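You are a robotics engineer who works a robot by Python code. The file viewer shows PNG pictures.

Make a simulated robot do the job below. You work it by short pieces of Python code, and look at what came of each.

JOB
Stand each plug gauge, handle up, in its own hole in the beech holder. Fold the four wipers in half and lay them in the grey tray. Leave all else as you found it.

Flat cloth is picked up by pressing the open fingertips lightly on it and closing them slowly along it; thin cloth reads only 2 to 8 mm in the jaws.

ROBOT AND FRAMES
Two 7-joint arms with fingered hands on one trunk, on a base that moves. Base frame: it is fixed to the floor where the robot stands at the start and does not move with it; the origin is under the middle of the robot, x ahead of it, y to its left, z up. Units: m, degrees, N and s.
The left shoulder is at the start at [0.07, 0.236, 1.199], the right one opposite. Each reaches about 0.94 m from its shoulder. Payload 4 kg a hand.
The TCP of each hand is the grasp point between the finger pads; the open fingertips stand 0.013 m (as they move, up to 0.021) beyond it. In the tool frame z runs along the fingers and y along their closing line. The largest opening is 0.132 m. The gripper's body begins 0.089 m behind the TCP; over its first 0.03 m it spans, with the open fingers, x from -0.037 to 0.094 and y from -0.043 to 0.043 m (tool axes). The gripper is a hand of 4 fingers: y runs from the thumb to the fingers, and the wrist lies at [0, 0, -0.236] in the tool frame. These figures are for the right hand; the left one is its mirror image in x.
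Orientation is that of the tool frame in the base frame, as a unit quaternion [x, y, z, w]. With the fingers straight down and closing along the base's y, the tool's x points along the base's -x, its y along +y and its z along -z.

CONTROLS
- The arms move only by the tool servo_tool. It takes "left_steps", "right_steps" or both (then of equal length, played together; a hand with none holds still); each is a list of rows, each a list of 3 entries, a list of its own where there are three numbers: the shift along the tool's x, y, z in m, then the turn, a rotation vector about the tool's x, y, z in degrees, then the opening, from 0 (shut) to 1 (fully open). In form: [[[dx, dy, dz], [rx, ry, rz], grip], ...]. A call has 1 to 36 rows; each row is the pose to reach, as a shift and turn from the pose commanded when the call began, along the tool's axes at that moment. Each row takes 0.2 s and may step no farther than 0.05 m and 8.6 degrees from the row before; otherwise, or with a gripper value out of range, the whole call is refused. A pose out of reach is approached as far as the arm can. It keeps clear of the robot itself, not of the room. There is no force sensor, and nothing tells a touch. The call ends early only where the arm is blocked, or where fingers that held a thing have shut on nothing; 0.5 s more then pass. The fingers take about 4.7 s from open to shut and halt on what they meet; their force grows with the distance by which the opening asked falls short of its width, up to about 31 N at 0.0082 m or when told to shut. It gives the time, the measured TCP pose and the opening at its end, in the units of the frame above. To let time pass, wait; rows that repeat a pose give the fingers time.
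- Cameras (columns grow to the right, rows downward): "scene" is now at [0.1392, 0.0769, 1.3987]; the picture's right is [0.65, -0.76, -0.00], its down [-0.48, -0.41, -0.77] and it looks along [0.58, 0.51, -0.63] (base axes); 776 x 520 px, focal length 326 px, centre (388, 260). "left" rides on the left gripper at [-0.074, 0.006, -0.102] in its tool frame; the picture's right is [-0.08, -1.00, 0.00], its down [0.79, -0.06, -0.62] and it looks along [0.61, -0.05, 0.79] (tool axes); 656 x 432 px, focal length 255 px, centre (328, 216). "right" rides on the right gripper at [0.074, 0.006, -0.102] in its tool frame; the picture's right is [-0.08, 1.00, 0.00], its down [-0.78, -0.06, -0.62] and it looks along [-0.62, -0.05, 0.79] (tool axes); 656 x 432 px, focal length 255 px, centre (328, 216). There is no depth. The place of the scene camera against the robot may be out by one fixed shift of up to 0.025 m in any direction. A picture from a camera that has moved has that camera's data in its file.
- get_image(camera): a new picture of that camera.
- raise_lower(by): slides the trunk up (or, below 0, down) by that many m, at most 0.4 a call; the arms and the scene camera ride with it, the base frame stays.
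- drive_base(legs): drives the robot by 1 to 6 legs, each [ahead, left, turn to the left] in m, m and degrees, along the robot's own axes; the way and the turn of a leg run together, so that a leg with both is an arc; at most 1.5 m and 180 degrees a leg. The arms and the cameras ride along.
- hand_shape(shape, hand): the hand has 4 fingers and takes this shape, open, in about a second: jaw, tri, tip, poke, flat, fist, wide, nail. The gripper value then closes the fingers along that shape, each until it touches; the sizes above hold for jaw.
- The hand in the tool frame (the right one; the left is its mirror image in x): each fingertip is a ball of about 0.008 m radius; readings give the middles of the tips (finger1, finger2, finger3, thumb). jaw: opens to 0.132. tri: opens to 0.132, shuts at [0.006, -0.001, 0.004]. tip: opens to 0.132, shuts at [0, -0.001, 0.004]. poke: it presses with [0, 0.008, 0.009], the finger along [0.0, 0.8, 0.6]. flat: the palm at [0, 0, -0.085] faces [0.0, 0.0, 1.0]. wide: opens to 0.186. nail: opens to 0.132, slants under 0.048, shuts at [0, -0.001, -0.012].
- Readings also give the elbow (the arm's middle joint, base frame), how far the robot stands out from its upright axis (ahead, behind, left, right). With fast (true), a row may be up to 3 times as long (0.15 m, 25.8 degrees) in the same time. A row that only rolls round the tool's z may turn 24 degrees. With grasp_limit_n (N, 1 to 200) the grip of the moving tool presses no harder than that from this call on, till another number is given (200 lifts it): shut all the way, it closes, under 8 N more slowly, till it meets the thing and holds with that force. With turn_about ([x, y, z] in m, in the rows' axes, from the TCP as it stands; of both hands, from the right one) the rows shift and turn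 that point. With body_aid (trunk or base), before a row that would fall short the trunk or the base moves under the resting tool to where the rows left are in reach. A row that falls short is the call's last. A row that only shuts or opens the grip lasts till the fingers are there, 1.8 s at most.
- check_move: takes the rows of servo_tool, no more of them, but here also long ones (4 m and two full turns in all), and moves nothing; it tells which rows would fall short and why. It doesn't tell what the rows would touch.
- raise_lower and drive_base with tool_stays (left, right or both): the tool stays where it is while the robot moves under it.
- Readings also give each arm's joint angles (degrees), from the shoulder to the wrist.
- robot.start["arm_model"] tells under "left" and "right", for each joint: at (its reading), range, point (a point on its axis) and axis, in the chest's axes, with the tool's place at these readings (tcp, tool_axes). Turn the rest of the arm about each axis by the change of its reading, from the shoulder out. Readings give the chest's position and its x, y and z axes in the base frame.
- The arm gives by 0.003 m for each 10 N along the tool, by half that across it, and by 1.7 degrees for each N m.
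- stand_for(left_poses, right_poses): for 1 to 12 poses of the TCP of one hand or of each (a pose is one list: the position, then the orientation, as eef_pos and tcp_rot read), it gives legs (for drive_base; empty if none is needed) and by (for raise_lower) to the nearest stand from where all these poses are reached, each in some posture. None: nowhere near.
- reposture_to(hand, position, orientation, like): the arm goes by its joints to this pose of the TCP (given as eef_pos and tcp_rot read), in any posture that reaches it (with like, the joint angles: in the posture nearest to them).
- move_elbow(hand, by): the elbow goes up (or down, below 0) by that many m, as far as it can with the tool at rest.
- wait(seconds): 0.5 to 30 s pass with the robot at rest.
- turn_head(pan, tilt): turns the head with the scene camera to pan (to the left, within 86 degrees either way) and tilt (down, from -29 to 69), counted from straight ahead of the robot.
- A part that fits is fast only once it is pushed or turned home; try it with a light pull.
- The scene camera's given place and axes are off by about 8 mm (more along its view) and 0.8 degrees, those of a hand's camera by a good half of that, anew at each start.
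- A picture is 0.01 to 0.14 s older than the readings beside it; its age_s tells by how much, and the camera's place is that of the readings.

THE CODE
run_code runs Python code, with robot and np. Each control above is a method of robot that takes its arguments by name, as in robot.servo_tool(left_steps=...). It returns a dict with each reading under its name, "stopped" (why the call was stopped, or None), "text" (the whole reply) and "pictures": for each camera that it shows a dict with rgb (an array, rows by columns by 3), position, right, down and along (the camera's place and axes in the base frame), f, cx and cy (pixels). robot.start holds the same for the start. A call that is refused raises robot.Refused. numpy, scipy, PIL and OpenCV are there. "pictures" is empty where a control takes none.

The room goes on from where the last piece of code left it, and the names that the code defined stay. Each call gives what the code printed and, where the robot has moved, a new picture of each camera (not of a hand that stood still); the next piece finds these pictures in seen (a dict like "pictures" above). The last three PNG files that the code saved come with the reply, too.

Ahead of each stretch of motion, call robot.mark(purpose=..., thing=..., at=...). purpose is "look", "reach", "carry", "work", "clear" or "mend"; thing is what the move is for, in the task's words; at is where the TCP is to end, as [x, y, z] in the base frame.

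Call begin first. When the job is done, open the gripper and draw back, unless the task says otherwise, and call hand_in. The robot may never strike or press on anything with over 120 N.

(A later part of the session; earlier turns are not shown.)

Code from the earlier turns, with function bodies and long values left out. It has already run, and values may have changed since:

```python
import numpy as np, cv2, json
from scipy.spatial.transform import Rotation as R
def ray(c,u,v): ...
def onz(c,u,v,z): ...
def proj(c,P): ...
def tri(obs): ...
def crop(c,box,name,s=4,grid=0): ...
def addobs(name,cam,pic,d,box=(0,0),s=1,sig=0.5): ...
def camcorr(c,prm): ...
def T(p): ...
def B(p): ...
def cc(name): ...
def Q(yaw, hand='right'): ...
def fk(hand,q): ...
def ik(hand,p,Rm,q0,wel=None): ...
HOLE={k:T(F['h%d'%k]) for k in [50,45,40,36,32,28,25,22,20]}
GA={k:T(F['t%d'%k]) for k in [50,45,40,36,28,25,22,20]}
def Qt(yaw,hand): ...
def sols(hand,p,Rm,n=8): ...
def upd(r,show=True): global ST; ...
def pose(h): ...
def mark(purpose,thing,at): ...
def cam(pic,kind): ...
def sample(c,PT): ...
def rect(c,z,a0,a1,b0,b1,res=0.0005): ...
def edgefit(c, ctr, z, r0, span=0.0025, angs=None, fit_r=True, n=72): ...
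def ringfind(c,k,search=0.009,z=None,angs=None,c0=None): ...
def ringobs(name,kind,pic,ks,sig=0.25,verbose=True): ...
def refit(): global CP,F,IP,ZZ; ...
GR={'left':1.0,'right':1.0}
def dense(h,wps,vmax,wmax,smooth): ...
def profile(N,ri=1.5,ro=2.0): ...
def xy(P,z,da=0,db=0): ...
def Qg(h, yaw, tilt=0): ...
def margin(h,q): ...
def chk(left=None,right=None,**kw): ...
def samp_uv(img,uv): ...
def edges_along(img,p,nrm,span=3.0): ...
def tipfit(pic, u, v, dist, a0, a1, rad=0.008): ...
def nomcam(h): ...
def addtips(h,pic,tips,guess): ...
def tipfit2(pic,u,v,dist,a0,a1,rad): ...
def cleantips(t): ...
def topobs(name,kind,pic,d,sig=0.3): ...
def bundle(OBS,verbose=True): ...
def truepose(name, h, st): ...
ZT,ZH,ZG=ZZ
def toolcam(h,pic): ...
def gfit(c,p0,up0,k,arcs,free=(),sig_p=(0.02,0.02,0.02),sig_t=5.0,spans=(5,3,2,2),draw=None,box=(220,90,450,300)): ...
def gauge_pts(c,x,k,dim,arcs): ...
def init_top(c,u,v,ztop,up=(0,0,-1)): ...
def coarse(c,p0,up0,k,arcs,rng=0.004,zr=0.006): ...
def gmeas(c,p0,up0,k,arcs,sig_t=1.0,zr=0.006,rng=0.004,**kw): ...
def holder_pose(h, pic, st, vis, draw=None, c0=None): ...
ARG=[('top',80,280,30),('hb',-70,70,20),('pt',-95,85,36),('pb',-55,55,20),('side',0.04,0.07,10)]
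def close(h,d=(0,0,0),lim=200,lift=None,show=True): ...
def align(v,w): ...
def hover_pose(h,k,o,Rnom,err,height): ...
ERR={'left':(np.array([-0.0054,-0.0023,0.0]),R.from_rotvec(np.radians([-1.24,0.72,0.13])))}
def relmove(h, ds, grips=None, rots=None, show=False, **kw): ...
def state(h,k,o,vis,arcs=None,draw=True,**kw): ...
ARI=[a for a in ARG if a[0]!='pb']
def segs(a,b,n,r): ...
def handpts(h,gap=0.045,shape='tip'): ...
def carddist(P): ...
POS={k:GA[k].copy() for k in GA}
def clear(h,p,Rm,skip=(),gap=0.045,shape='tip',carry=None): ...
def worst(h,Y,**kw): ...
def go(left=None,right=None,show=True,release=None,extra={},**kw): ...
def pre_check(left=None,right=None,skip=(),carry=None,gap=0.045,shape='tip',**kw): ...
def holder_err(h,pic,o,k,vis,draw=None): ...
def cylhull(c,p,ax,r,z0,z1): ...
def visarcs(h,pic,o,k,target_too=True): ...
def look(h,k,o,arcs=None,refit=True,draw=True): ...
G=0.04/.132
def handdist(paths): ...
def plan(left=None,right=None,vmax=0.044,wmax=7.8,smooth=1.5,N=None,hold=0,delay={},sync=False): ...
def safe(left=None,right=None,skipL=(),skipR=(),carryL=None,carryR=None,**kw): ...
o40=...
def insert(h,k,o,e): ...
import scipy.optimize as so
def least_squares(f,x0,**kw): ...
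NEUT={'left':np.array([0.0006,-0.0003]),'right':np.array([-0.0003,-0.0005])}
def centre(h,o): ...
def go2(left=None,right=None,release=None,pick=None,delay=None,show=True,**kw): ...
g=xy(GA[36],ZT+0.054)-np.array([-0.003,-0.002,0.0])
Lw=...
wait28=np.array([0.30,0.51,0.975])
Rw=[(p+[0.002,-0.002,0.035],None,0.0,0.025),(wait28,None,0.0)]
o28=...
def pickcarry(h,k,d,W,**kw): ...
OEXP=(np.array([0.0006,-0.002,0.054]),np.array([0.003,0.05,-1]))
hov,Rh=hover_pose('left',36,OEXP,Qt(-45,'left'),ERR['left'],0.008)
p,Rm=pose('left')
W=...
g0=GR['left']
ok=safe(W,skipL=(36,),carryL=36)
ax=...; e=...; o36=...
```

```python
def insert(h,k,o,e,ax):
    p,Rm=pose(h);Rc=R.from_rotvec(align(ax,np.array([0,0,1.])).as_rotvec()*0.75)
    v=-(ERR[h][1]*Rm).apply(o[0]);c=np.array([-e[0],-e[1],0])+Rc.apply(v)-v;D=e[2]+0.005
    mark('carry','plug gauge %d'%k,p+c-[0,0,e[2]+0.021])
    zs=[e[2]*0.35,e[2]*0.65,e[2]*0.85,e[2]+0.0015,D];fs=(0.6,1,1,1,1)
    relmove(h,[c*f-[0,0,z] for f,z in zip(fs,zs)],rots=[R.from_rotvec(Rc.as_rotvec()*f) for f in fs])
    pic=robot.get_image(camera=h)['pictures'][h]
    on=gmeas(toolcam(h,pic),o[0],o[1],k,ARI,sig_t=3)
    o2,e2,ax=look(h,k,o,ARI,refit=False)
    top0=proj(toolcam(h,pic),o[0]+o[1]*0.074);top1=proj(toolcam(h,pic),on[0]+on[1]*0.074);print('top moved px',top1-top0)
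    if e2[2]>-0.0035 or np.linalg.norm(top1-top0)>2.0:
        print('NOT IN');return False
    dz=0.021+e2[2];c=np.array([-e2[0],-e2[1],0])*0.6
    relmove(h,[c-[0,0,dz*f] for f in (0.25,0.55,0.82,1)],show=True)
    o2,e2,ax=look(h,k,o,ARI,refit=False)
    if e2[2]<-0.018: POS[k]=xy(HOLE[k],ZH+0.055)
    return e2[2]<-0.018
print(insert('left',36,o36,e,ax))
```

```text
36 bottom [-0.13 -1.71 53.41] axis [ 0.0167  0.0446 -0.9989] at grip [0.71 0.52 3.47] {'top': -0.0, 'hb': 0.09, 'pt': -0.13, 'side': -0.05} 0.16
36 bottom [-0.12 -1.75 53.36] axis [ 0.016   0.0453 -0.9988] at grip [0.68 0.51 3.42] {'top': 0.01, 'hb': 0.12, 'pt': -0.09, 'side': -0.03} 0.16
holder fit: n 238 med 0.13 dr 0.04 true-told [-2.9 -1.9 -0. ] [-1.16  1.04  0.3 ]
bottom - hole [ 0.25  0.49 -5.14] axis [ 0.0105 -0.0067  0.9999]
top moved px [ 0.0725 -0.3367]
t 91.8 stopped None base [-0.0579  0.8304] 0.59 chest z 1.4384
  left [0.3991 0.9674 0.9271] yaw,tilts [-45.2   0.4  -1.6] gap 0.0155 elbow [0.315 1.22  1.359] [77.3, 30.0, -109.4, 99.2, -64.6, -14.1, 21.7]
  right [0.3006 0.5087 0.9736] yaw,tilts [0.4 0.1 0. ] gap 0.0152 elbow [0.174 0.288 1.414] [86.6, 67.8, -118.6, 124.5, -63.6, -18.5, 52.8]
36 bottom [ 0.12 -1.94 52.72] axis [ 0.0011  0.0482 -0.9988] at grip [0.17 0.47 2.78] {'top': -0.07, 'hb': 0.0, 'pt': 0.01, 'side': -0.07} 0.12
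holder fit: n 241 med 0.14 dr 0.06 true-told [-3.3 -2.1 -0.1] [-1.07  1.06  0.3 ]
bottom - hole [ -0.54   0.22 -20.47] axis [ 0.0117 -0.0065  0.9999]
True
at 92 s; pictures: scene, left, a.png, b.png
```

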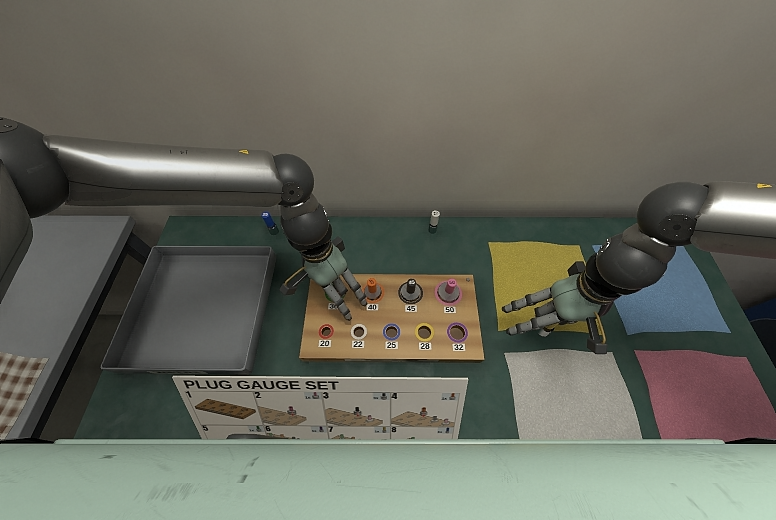

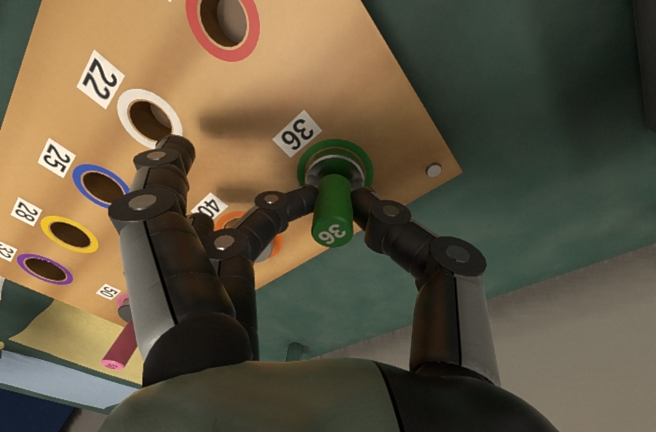

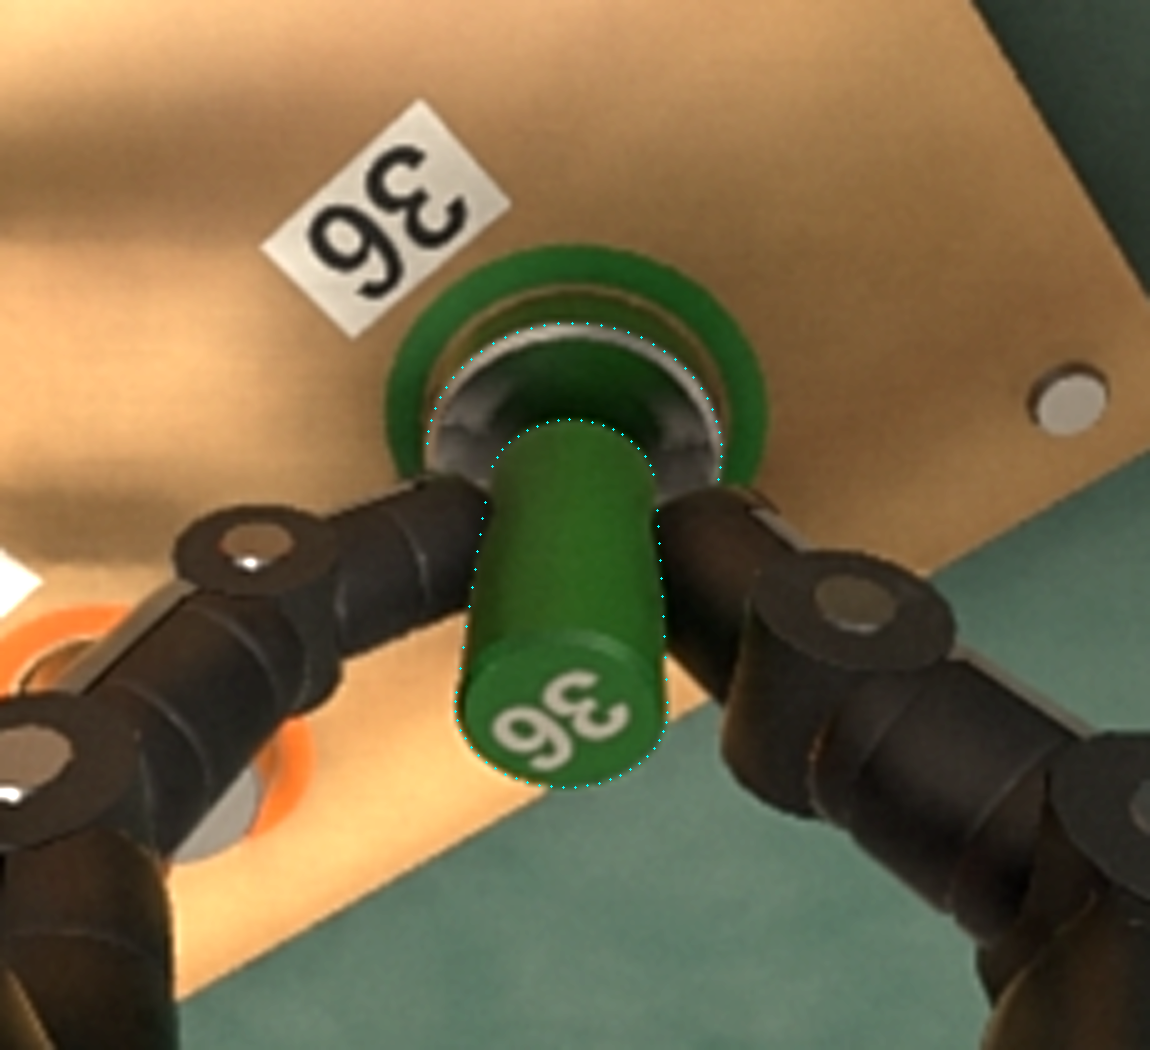

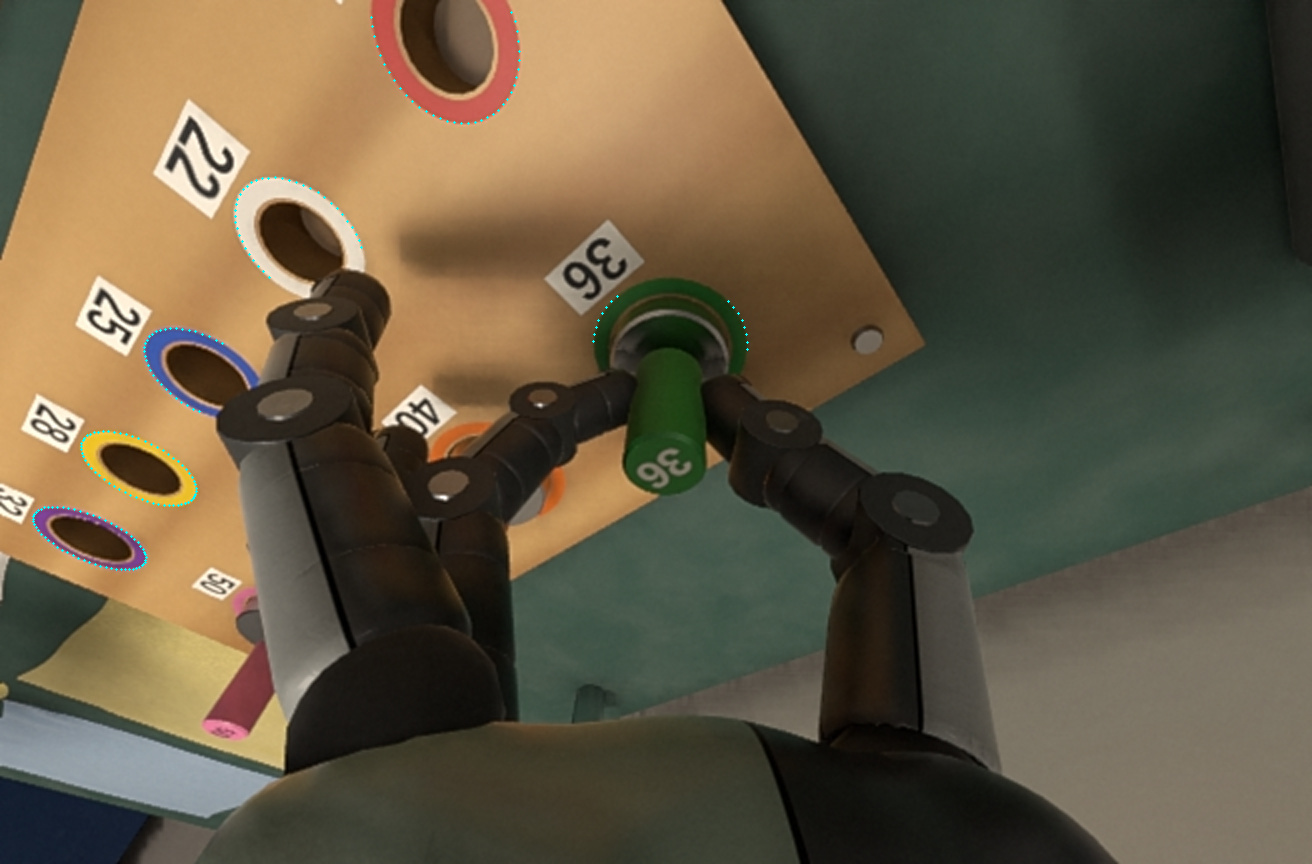

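```python
stand=T(ST['chest position'])
for yaw,tilt in [(-145,12),(-150,15),(-160,12),(-160,15),(-160,20),(-170,15)]:
    Rq=Qg('left',yaw,tilt);g=xy(GA[32],0.916);pre=g+[0.01,0.01,0.05];o=[]
    for p in (g,pre):
        q,e,el=ik('left',p-stand,Rq.as_matrix(),np.array([60,60,-115,130,-60,-30,-100.]));o.append((q.round(0).tolist(),round(float(e),1)))
    print(yaw,tilt,o,worst('left',[np.r_[p,Rq.as_quat()] for p in (g,pre)],skip=(32,)))
for yaw in (-30,-45,-60,-75,-90):
    Rq=Qg('left',yaw,15);p=xy(HOLE[32],0.928)
    q,e,el=ik('left',p-stand,Rq.as_matrix(),np.array([75,-10,-110,80,-68,-10,50.]))
    print(yaw,q.round(0),(el+stand).round(2),worst('left',[np.r_[p,Rq.as_quat()]],skip=(32,)))
```

```text
-145 12 [([27.0, 83.0, -74.0, 124.0, -57.0, -18.0, -113.0], 0.0), ([24.0, 88.0, -63.0, 129.0, -64.0, -13.0, -110.0], 0.0)] {'card': 26, 20: 6}
-150 15 [([36.0, 82.0, -81.0, 122.0, -60.0, -15.0, -117.0], 0.0), ([39.0, 87.0, -76.0, 127.0, -67.0, -10.0, -114.0], 0.0)] {'card': 31, 20: 13}
-160 12 [([37.0, 81.0, -83.0, 124.0, -61.0, -20.0, -124.0], 0.0), ([43.0, 86.0, -80.0, 129.0, -68.0, -15.0, -121.0], 0.0)] {'card': 22, 20: 27}
-160 15 [([43.0, 80.0, -88.0, 122.0, -63.0, -16.0, -124.0], 0.0), ([50.0, 84.0, -87.0, 127.0, -70.0, -11.0, -121.0], 0.0)] {'card': 28, 20: 27}
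-160 20 [([51.0, 77.0, -95.0, 118.0, -66.0, -10.0, -124.0], 0.0), ([61.0, 82.0, -97.0, 123.0, -72.0, -5.0, -122.0], 0.0)] {'card': 37, 20: 28}
-170 15 [([49.0, 78.0, -94.0, 122.0, -65.0, -18.0, -130.0], 0.0), ([58.0, 82.0, -95.0, 128.0, -72.0, -13.0, -127.0], 0.0)] {'card': 22}
-30 [  70.   -8. -110.   93.  -68.  -35.   69.] [0.33 0.99 1.31] {}
-45 [  68.   -4. -107.   94.  -65.  -35.   49.] [0.33 1.01 1.3 ] {}
-60 [  67.   -1. -105.   95.  -63.  -32.   29.] [0.33 1.03 1.3 ] {50: 35}
-75 [  67.    1. -104.   94.  -61.  -28.   11.] [0.33 1.04 1.3 ] {50: 24}
-90 [  67.    1. -104.   92.  -60.  -22.   -5.] [0.33 1.04 1.3 ] {50: 19}
at 92 s; pictures: none, as the robot has not moved
```

```python
R32=Qg('left',-160,15)
p,Rm=pose('left')
g=xy(GA[32],ZT+0.05)-R32.apply([0.0006,0,0.003])-np.array([-0.003,-0.003,0.002])
Lw=[(p+[0,0,0.05],None,G,0.035),([0.34,1.15,0.995],Qg('left',-105,8),None),([0.23,1.22,0.985],R32,None),(g+[0.004,0.004,0.045],None,None),(g,None,None,0.025)]
GR['left']=G
if safe(Lw,skipL=(36,32)):
    mark('reach','plug gauge 32',g)
    r=go2(Lw,release=('left',G))
    p,Rm=pose('left');up=(ERR['left'][1]*Rm).inv().apply([0,0,1]);p0=np.array([0.0006,0,0.003])-up*0.05
    o32=gmeas(toolcam('left',robot.get_image(camera='left')['pictures']['left']),p0,up,32,ARG,rng=0.006,draw='a.png')
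    print(centre('left',o32))
```

```text
rows 22 every row is in reach {'left': {'card': 30, 20: 33, 40: 23}} hands 254.0
t 98.5 stopped None base [-0.0579  0.8304] 0.59 chest z 1.4385
  left [0.1572 1.1932 0.9108] yaw,tilts [-159.3   13.9   -5.3] gap 0.0386 elbow [0.105 1.401 1.393] [73.9, 76.6, -123.0, 121.6, -55.9, -14.2, -121.8]
  right [0.3002 0.5098 0.9742] yaw,tilts [ 0.4  0.1 -0.1] gap 0.0152 elbow [0.175 0.288 1.414] [86.5, 67.7, -118.6, 124.2, -63.6, -18.4, 52.8]
32 bottom [-11.69  -0.56  48.59] axis [ 0.2871 -0.0098 -0.9578] at grip [ 2.67 -1.05  0.7 ] {'top': -0.15, 'hb': -0.06, 'pt': -0.03, 'pb': 0.02, 'side': -0.04} 0.23
[ 0.0014 -0.0007  0.    ]
at 99 s; pictures: scene, left, a.png
```

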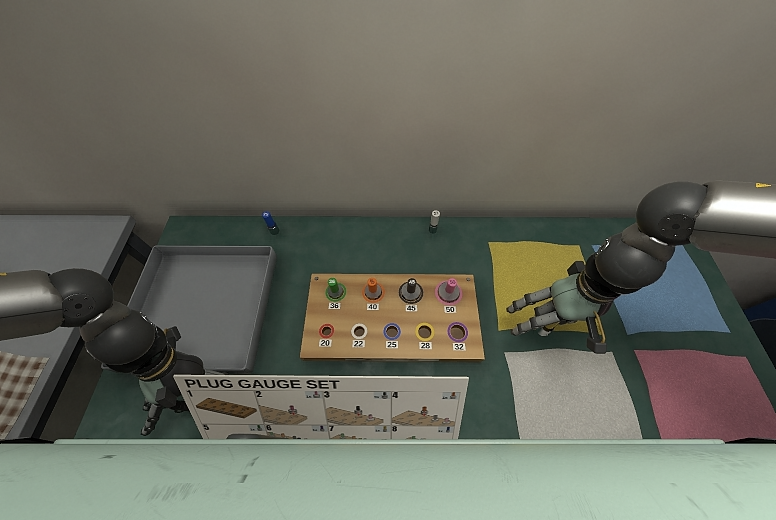

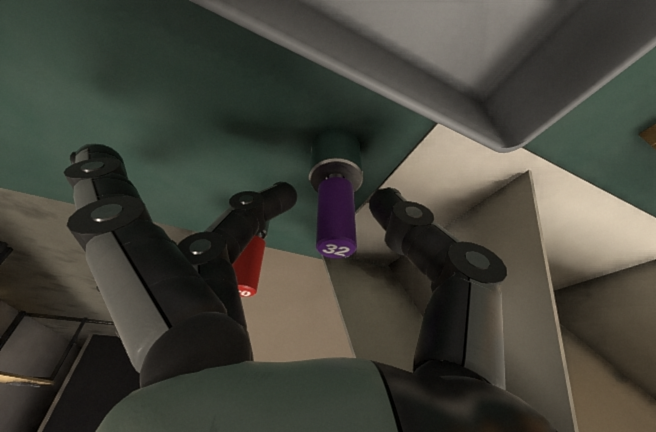

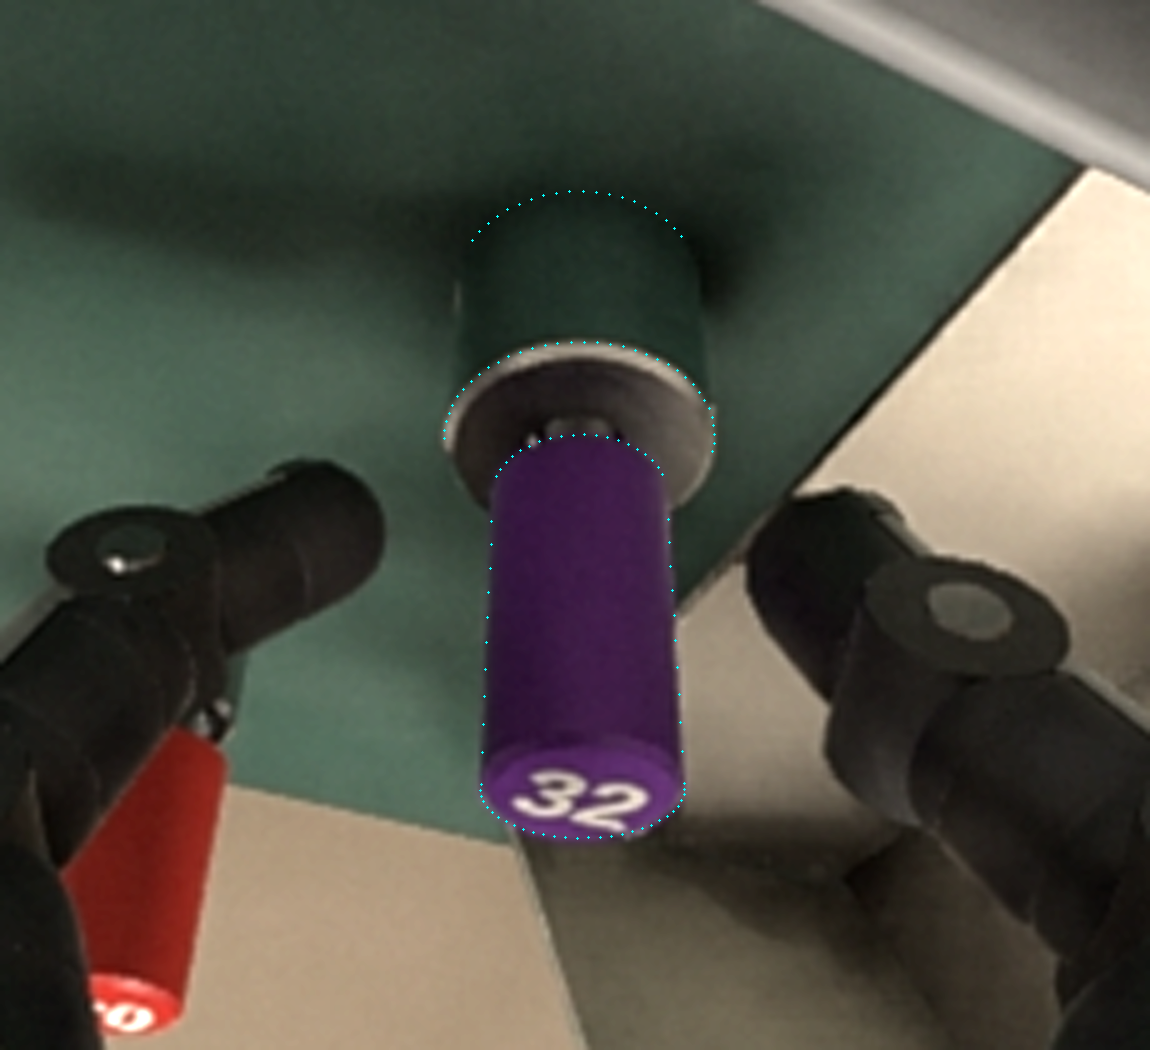

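```python
d=centre('left',o32)
oe=(o32[0]-d+[0,-0.0015,0],o32[1]+[0,0.03,0])
ERR['left']=(np.array([-0.005,-0.0023,0.0]),R.from_rotvec(np.radians([-1.15,0.8,0.15])))
hov,Rh=hover_pose('left',32,oe,Qg('left',-75,15),ERR['left'],0.008)
p,Rm=pose('left')
W=[(p+[0.003,0.003,0.035],None,0.0,0.022),([0.22,1.215,0.985],None,None),([0.315,1.13,0.995],Qg('left',-135,15),None),([0.305,0.78,0.985],Rh,None),(hov+[0,0.02,0.02],None,None),(hov,None,None,0.025)]
g0=GR['left'];GR['left']=0.0;ok=safe(W,skipL=(32,),carryL=32);GR['left']=g0
if ok:
    mark('carry','plug gauge 32',hov)
    pickcarry('left',32,d,W)
    o32,e,ax=look('left',32,oe)
```

```text
rows 19 every row is in reach {'left': {'card': 31, 50: 40, 20: 32}} hands 40.0
t 105.0 stopped None base [-0.0579  0.8304] 0.59 chest z 1.4383
  left [0.307  0.6912 0.9521] yaw,tilts [-75.7  -3.8 -15.2] gap 0.0149 elbow [0.332 1.051 1.304] [68.2, 1.8, -101.4, 97.1, -63.9, -27.5, 12.6]
  right [0.3004 0.5084 0.9738] yaw,tilts [0.4 0.1 0. ] gap 0.0154 elbow [0.175 0.288 1.414] [86.6, 67.6, -118.6, 124.5, -63.7, -18.5, 53.0]
32 bottom [-12.67  -1.95  48.28] axis [ 0.2825  0.0513 -0.9579] at grip [1.45 0.62 0.39] {'top': -0.05, 'hb': 0.14, 'pt': -0.09, 'pb': 0.04, 'side': -0.07} 0.16
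holder fit: n 131 med 0.11 dr 0.01 true-told [-3.9 -1.2  1.7] [-1.06  1.23  0.23]
bottom - hole [ 1.78  1.12 10.23] axis [-0.0222 -0.0073  0.9997]
at 105 s; pictures: scene, left, a.png, b.png
```

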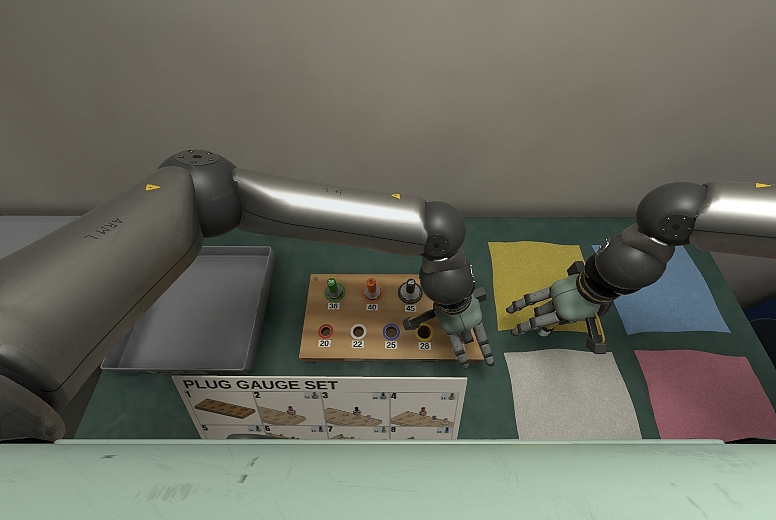

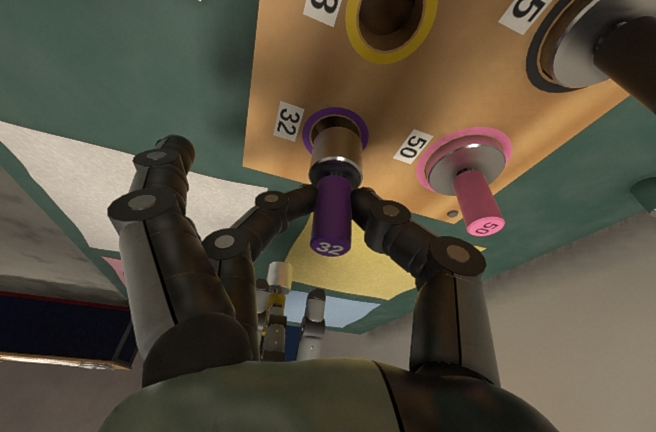

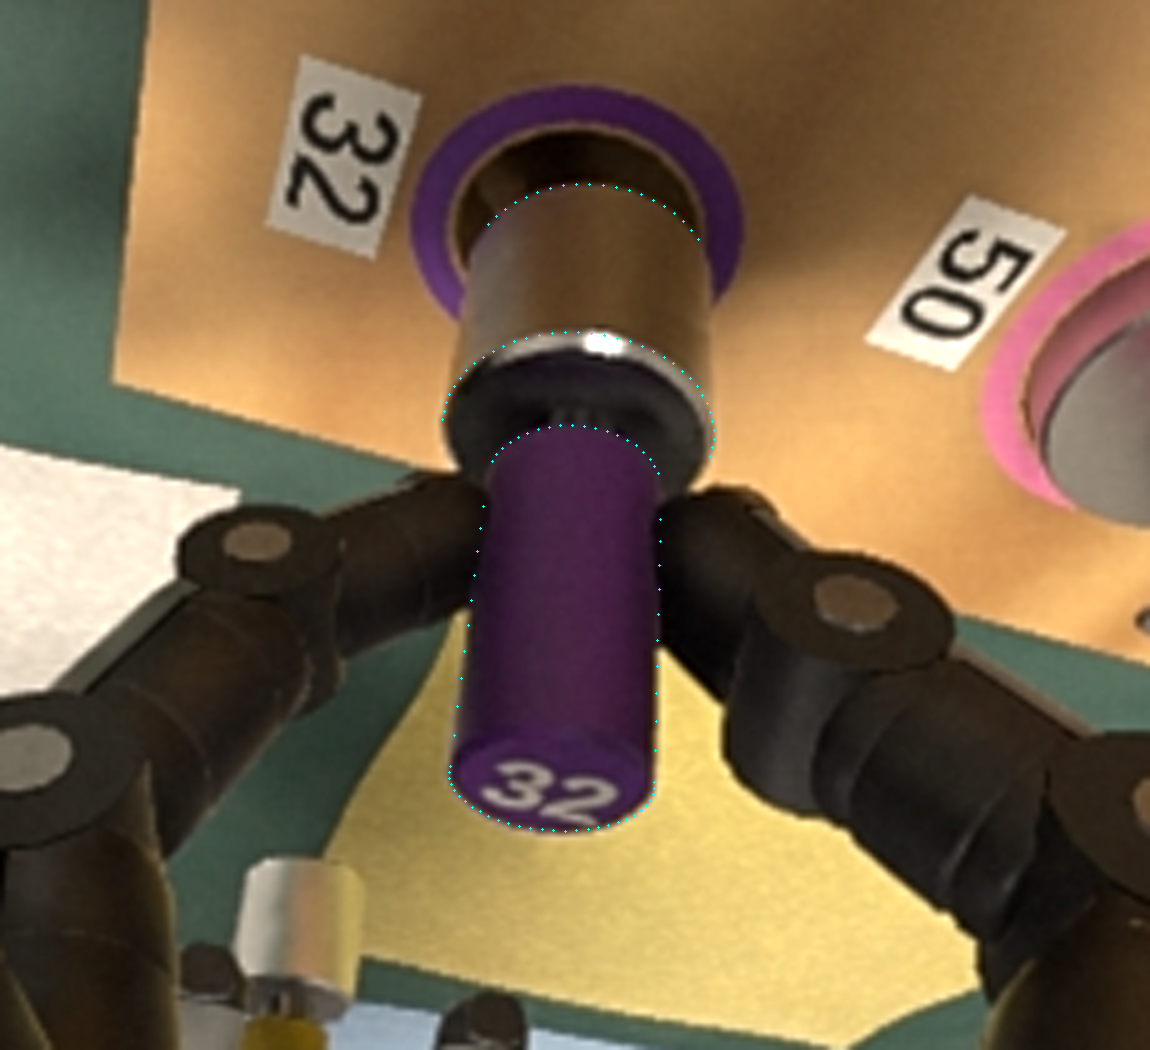

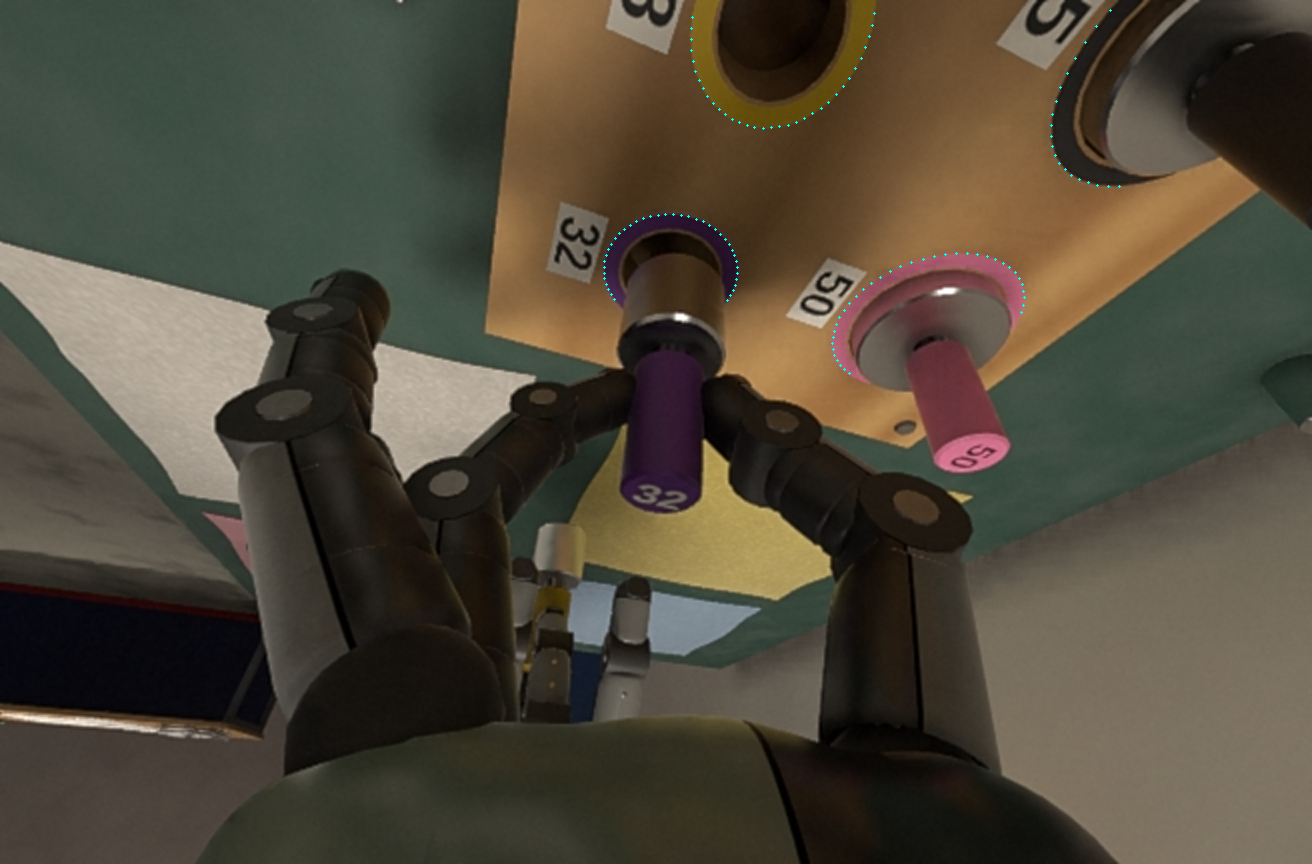

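```python
def settle(h,k,o,e,ax):
    p,Rm=pose(h);Rc=R.from_rotvec(align(ax,np.array([0,0,1.])).as_rotvec()*0.85)
    v=-(ERR[h][1]*Rm).apply(o[0]);c=np.array([-e[0],-e[1],0])+Rc.apply(v)-v;D=e[2]-0.0035
    mark('carry','plug gauge %d'%k,p+c-[0,0,D]);fs=(0.5,0.9,1)
    relmove(h,[c*f-[0,0,D*z] for f,z in zip(fs,(0.4,0.8,1))],rots=[R.from_rotvec(Rc.as_rotvec()*f) for f in fs])
    return look(h,k,o)
def place(h,k,o,e,ax):
    if np.hypot(e[0],e[1])>0.0014: o,e,ax=settle(h,k,o,e,ax)
    if np.hypot(e[0],e[1])>0.0014: print('still off');return False,o,e,ax
    return insert(h,k,o,e,ax),o,e,ax
ok,o32,e,ax=place('left',32,o32,e,ax);print(ok)
```

```text
32 bottom [-12.7   -1.97  48.32] axis [ 0.2836  0.0502 -0.9576] at grip [1.48 0.54 0.44] {'top': 0.01, 'hb': 0.19, 'pt': -0.09, 'pb': 0.01, 'side': -0.05} 0.19
holder fit: n 133 med 0.08 dr 0.02 true-told [-3.7 -1.5  1.7] [-0.95  1.08  0.27]
bottom - hole [ 0.07 -0.03  3.74] axis [-0.001 -0.003  1.   ]
32 bottom [-12.25  -1.97  48.21] axis [ 0.2692  0.0511 -0.9617] at grip [1.22 0.59 0.12] {'top': -0.08, 'hb': 0.16, 'pt': -0.08, 'side': 0.0} 0.19
32 bottom [-12.3   -1.99  48.24] axis [ 0.2716  0.0513 -0.961 ] at grip [1.28 0.57 0.19] {'top': -0.08, 'hb': 0.09, 'pt': -0.06, 'side': -0.01} 0.18
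holder fit: n 131 med 0.1 dr 0.0 true-told [-3.9 -1.3  1.7] [-1.01  1.14  0.2 ]
bottom - hole [ 0.22 -0.26 -4.7 ] axis [ 0.     -0.0018  1.    ]
top moved px [-0.0216 -0.3049]
t 108.4 stopped None base [-0.0579  0.8304] 0.59 chest z 1.4395
  left [0.3062 0.6901 0.9224] yaw,tilts [-75.4  -2.7 -15.6] gap 0.0149 elbow [0.325 1.051 1.291] [65.9, 1.7, -103.9, 93.0, -59.0, -26.8, 8.0]
  right [0.3004 0.5083 0.9739] yaw,tilts [0.4 0.1 0. ] gap 0.0154 elbow [0.175 0.288 1.415] [86.4, 67.6, -118.6, 124.4, -63.6, -18.6, 53.0]
32 bottom [-12.78  -1.91  47.83] axis [ 0.2814  0.05   -0.9583] at grip [ 1.29  0.59 -0.09] {'top': -0.09, 'hb': -0.1, 'pt': 0.08, 'side': -0.07} 0.2
holder fit: n 112 med 0.09 dr 0.01 true-told [-3.9 -1.4  1.5] [-1.    1.13  0.23]
bottom - hole [  0.03  -0.49 -19.73] axis [-0.0017 -0.0008  1.    ]
True
at 108 s; pictures: scene, left, a.png, b.png
```

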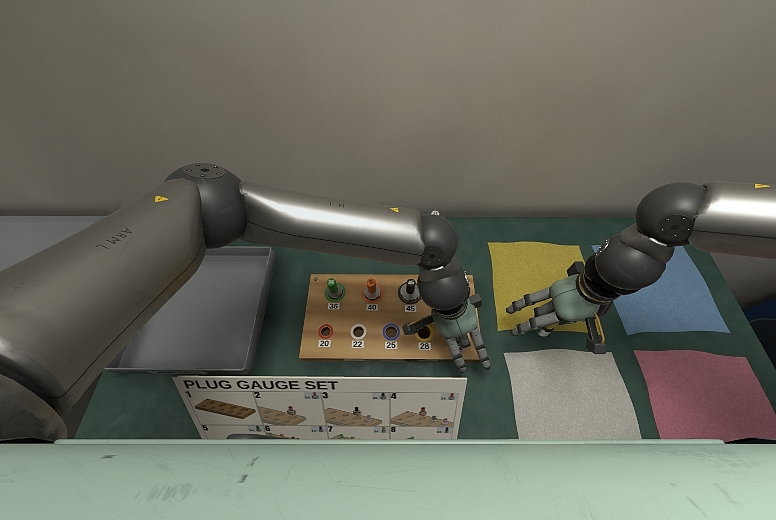

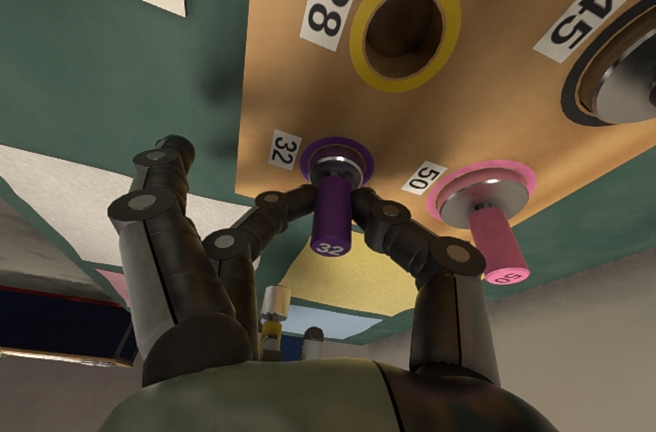

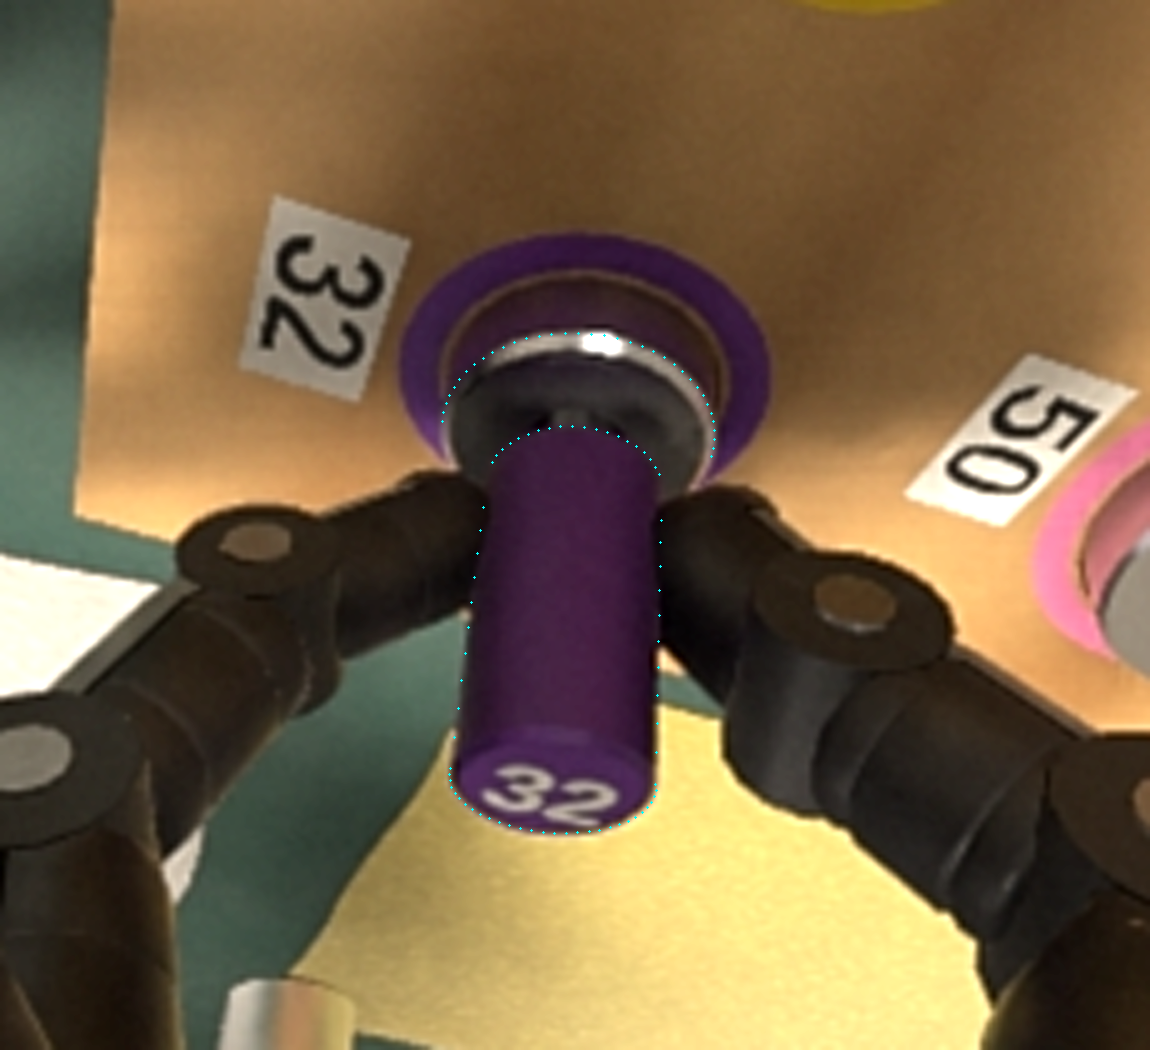

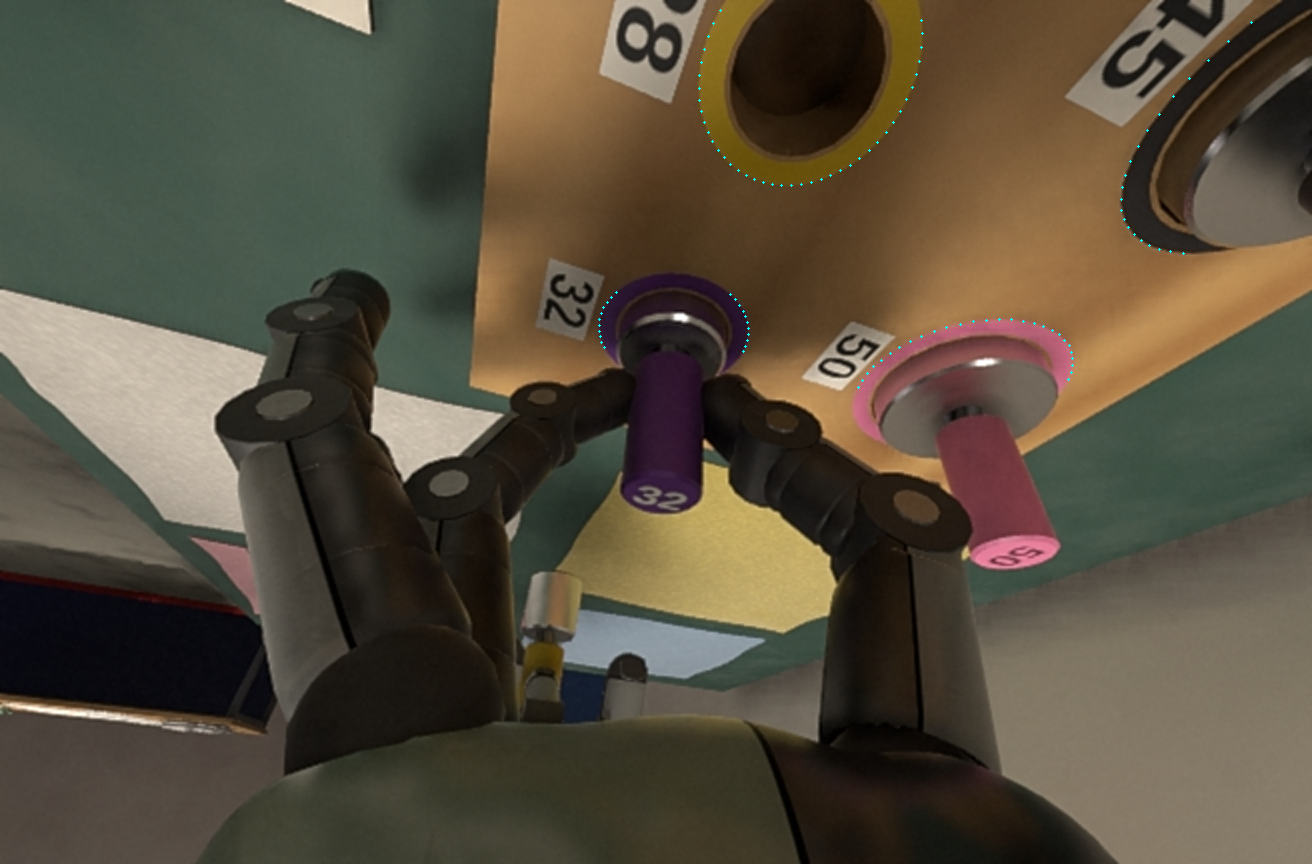

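```python
p,Rm=pose('left')
g=xy(GA[25],ZT+0.054)-np.array([-0.0025,-0.0017,-0.002])
Lw=[(p+[0,0.003,0.055],None,G,0.035),([0.40,0.92,1.0],Qg('left',-40,6),None),([0.565,1.135,0.985],Qt(0,'left'),None),(g+[0,0,0.04],None,None),(g,None,None,0.025)]
o28=gmeas(toolcam('right',robot.get_image(camera='right')['pictures']['right']),o28[0],o28[1],28,ARG,sig_t=3)
ERR['right']=(np.array([0,0.0055,-0.001]),R.from_rotvec(np.radians([-0.1,0.05,0.17])))
hov,Rh=hover_pose('right',28,o28,Qt(30,'right'),ERR['right'],0.008)
Rw=[([0.30,0.60,1.025],None,None),([0.30,0.735,1.025],Rh,None),(hov+[0,0,0.02],None,None),(hov,None,None,0.025)]
GR['left']=G
if safe(Lw,Rw,skipL=(32,25),carryR=28,delay={'right':6}):
    mark('carry','plug gauge 28',hov)
    r=go2(Lw,Rw,release=('left',G),delay={'right':6})
    o25=gmeas(toolcam('left',robot.get_image(camera='left')['pictures']['left']),[0,0,0.054],[0,0.02,-1],25,ARG,draw='c.png')
    o28,e,ax=look('right',28,o28)
```

```text
28 bottom [ 0.26 -2.76 61.25] axis [-0.0117  0.0473 -0.9988] at grip [-0.33 -0.4  11.31] {'top': 0.0, 'hb': 0.12, 'pt': 0.05, 'pb': 0.04, 'side': 0.07} 0.15
rows 18 every row is in reach {'left': {'wall': 23, 50: 26, 45: 30, 40: 30, 36: 36}, 'right': {32: 17}} hands 41.0
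t 114.4 stopped None base [-0.0579  0.8304] 0.59 chest z 1.4382
  left [0.5914 1.1573 0.9154] yaw,tilts [-0.   0.  -0.2] gap 0.0384 elbow [0.328 1.182 1.346] [75.4, 23.4, -107.5, 39.1, -64.4, 8.9, 19.2]
  right [0.302  0.7553 0.9648] yaw,tilts [29.9  0.9  2.6] gap 0.0154 elbow [0.339 0.479 1.381] [82.0, 25.2, -113.5, 118.7, -66.5, -18.6, 61.3]
25 bottom [ 0.68  2.36 51.11] axis [ 0.0047  0.023  -0.9997] at grip [0.92 3.5  1.12] {'top': -0.07, 'hb': -0.04, 'pt': -0.12, 'pb': 0.12, 'side': -0.27} 0.16
28 bottom [ 0.51 -2.53 61.36] axis [-0.0189  0.0385 -0.9991] at grip [-0.43 -0.61 11.4 ] {'top': -0.02, 'hb': 0.13, 'pt': -0.1, 'pb': 0.08, 'side': -0.25} 0.21
holder fit: n 133 med 0.15 dr -0.02 true-told [ 0.5  6.3 -0.4] [-0.33 -0.01  0.14]
bottom - hole [0.22 1.99 9.19] axis [0.0118 0.0025 0.9999]
at 114 s; pictures: scene, right, left, c.png, a.png, b.png
```

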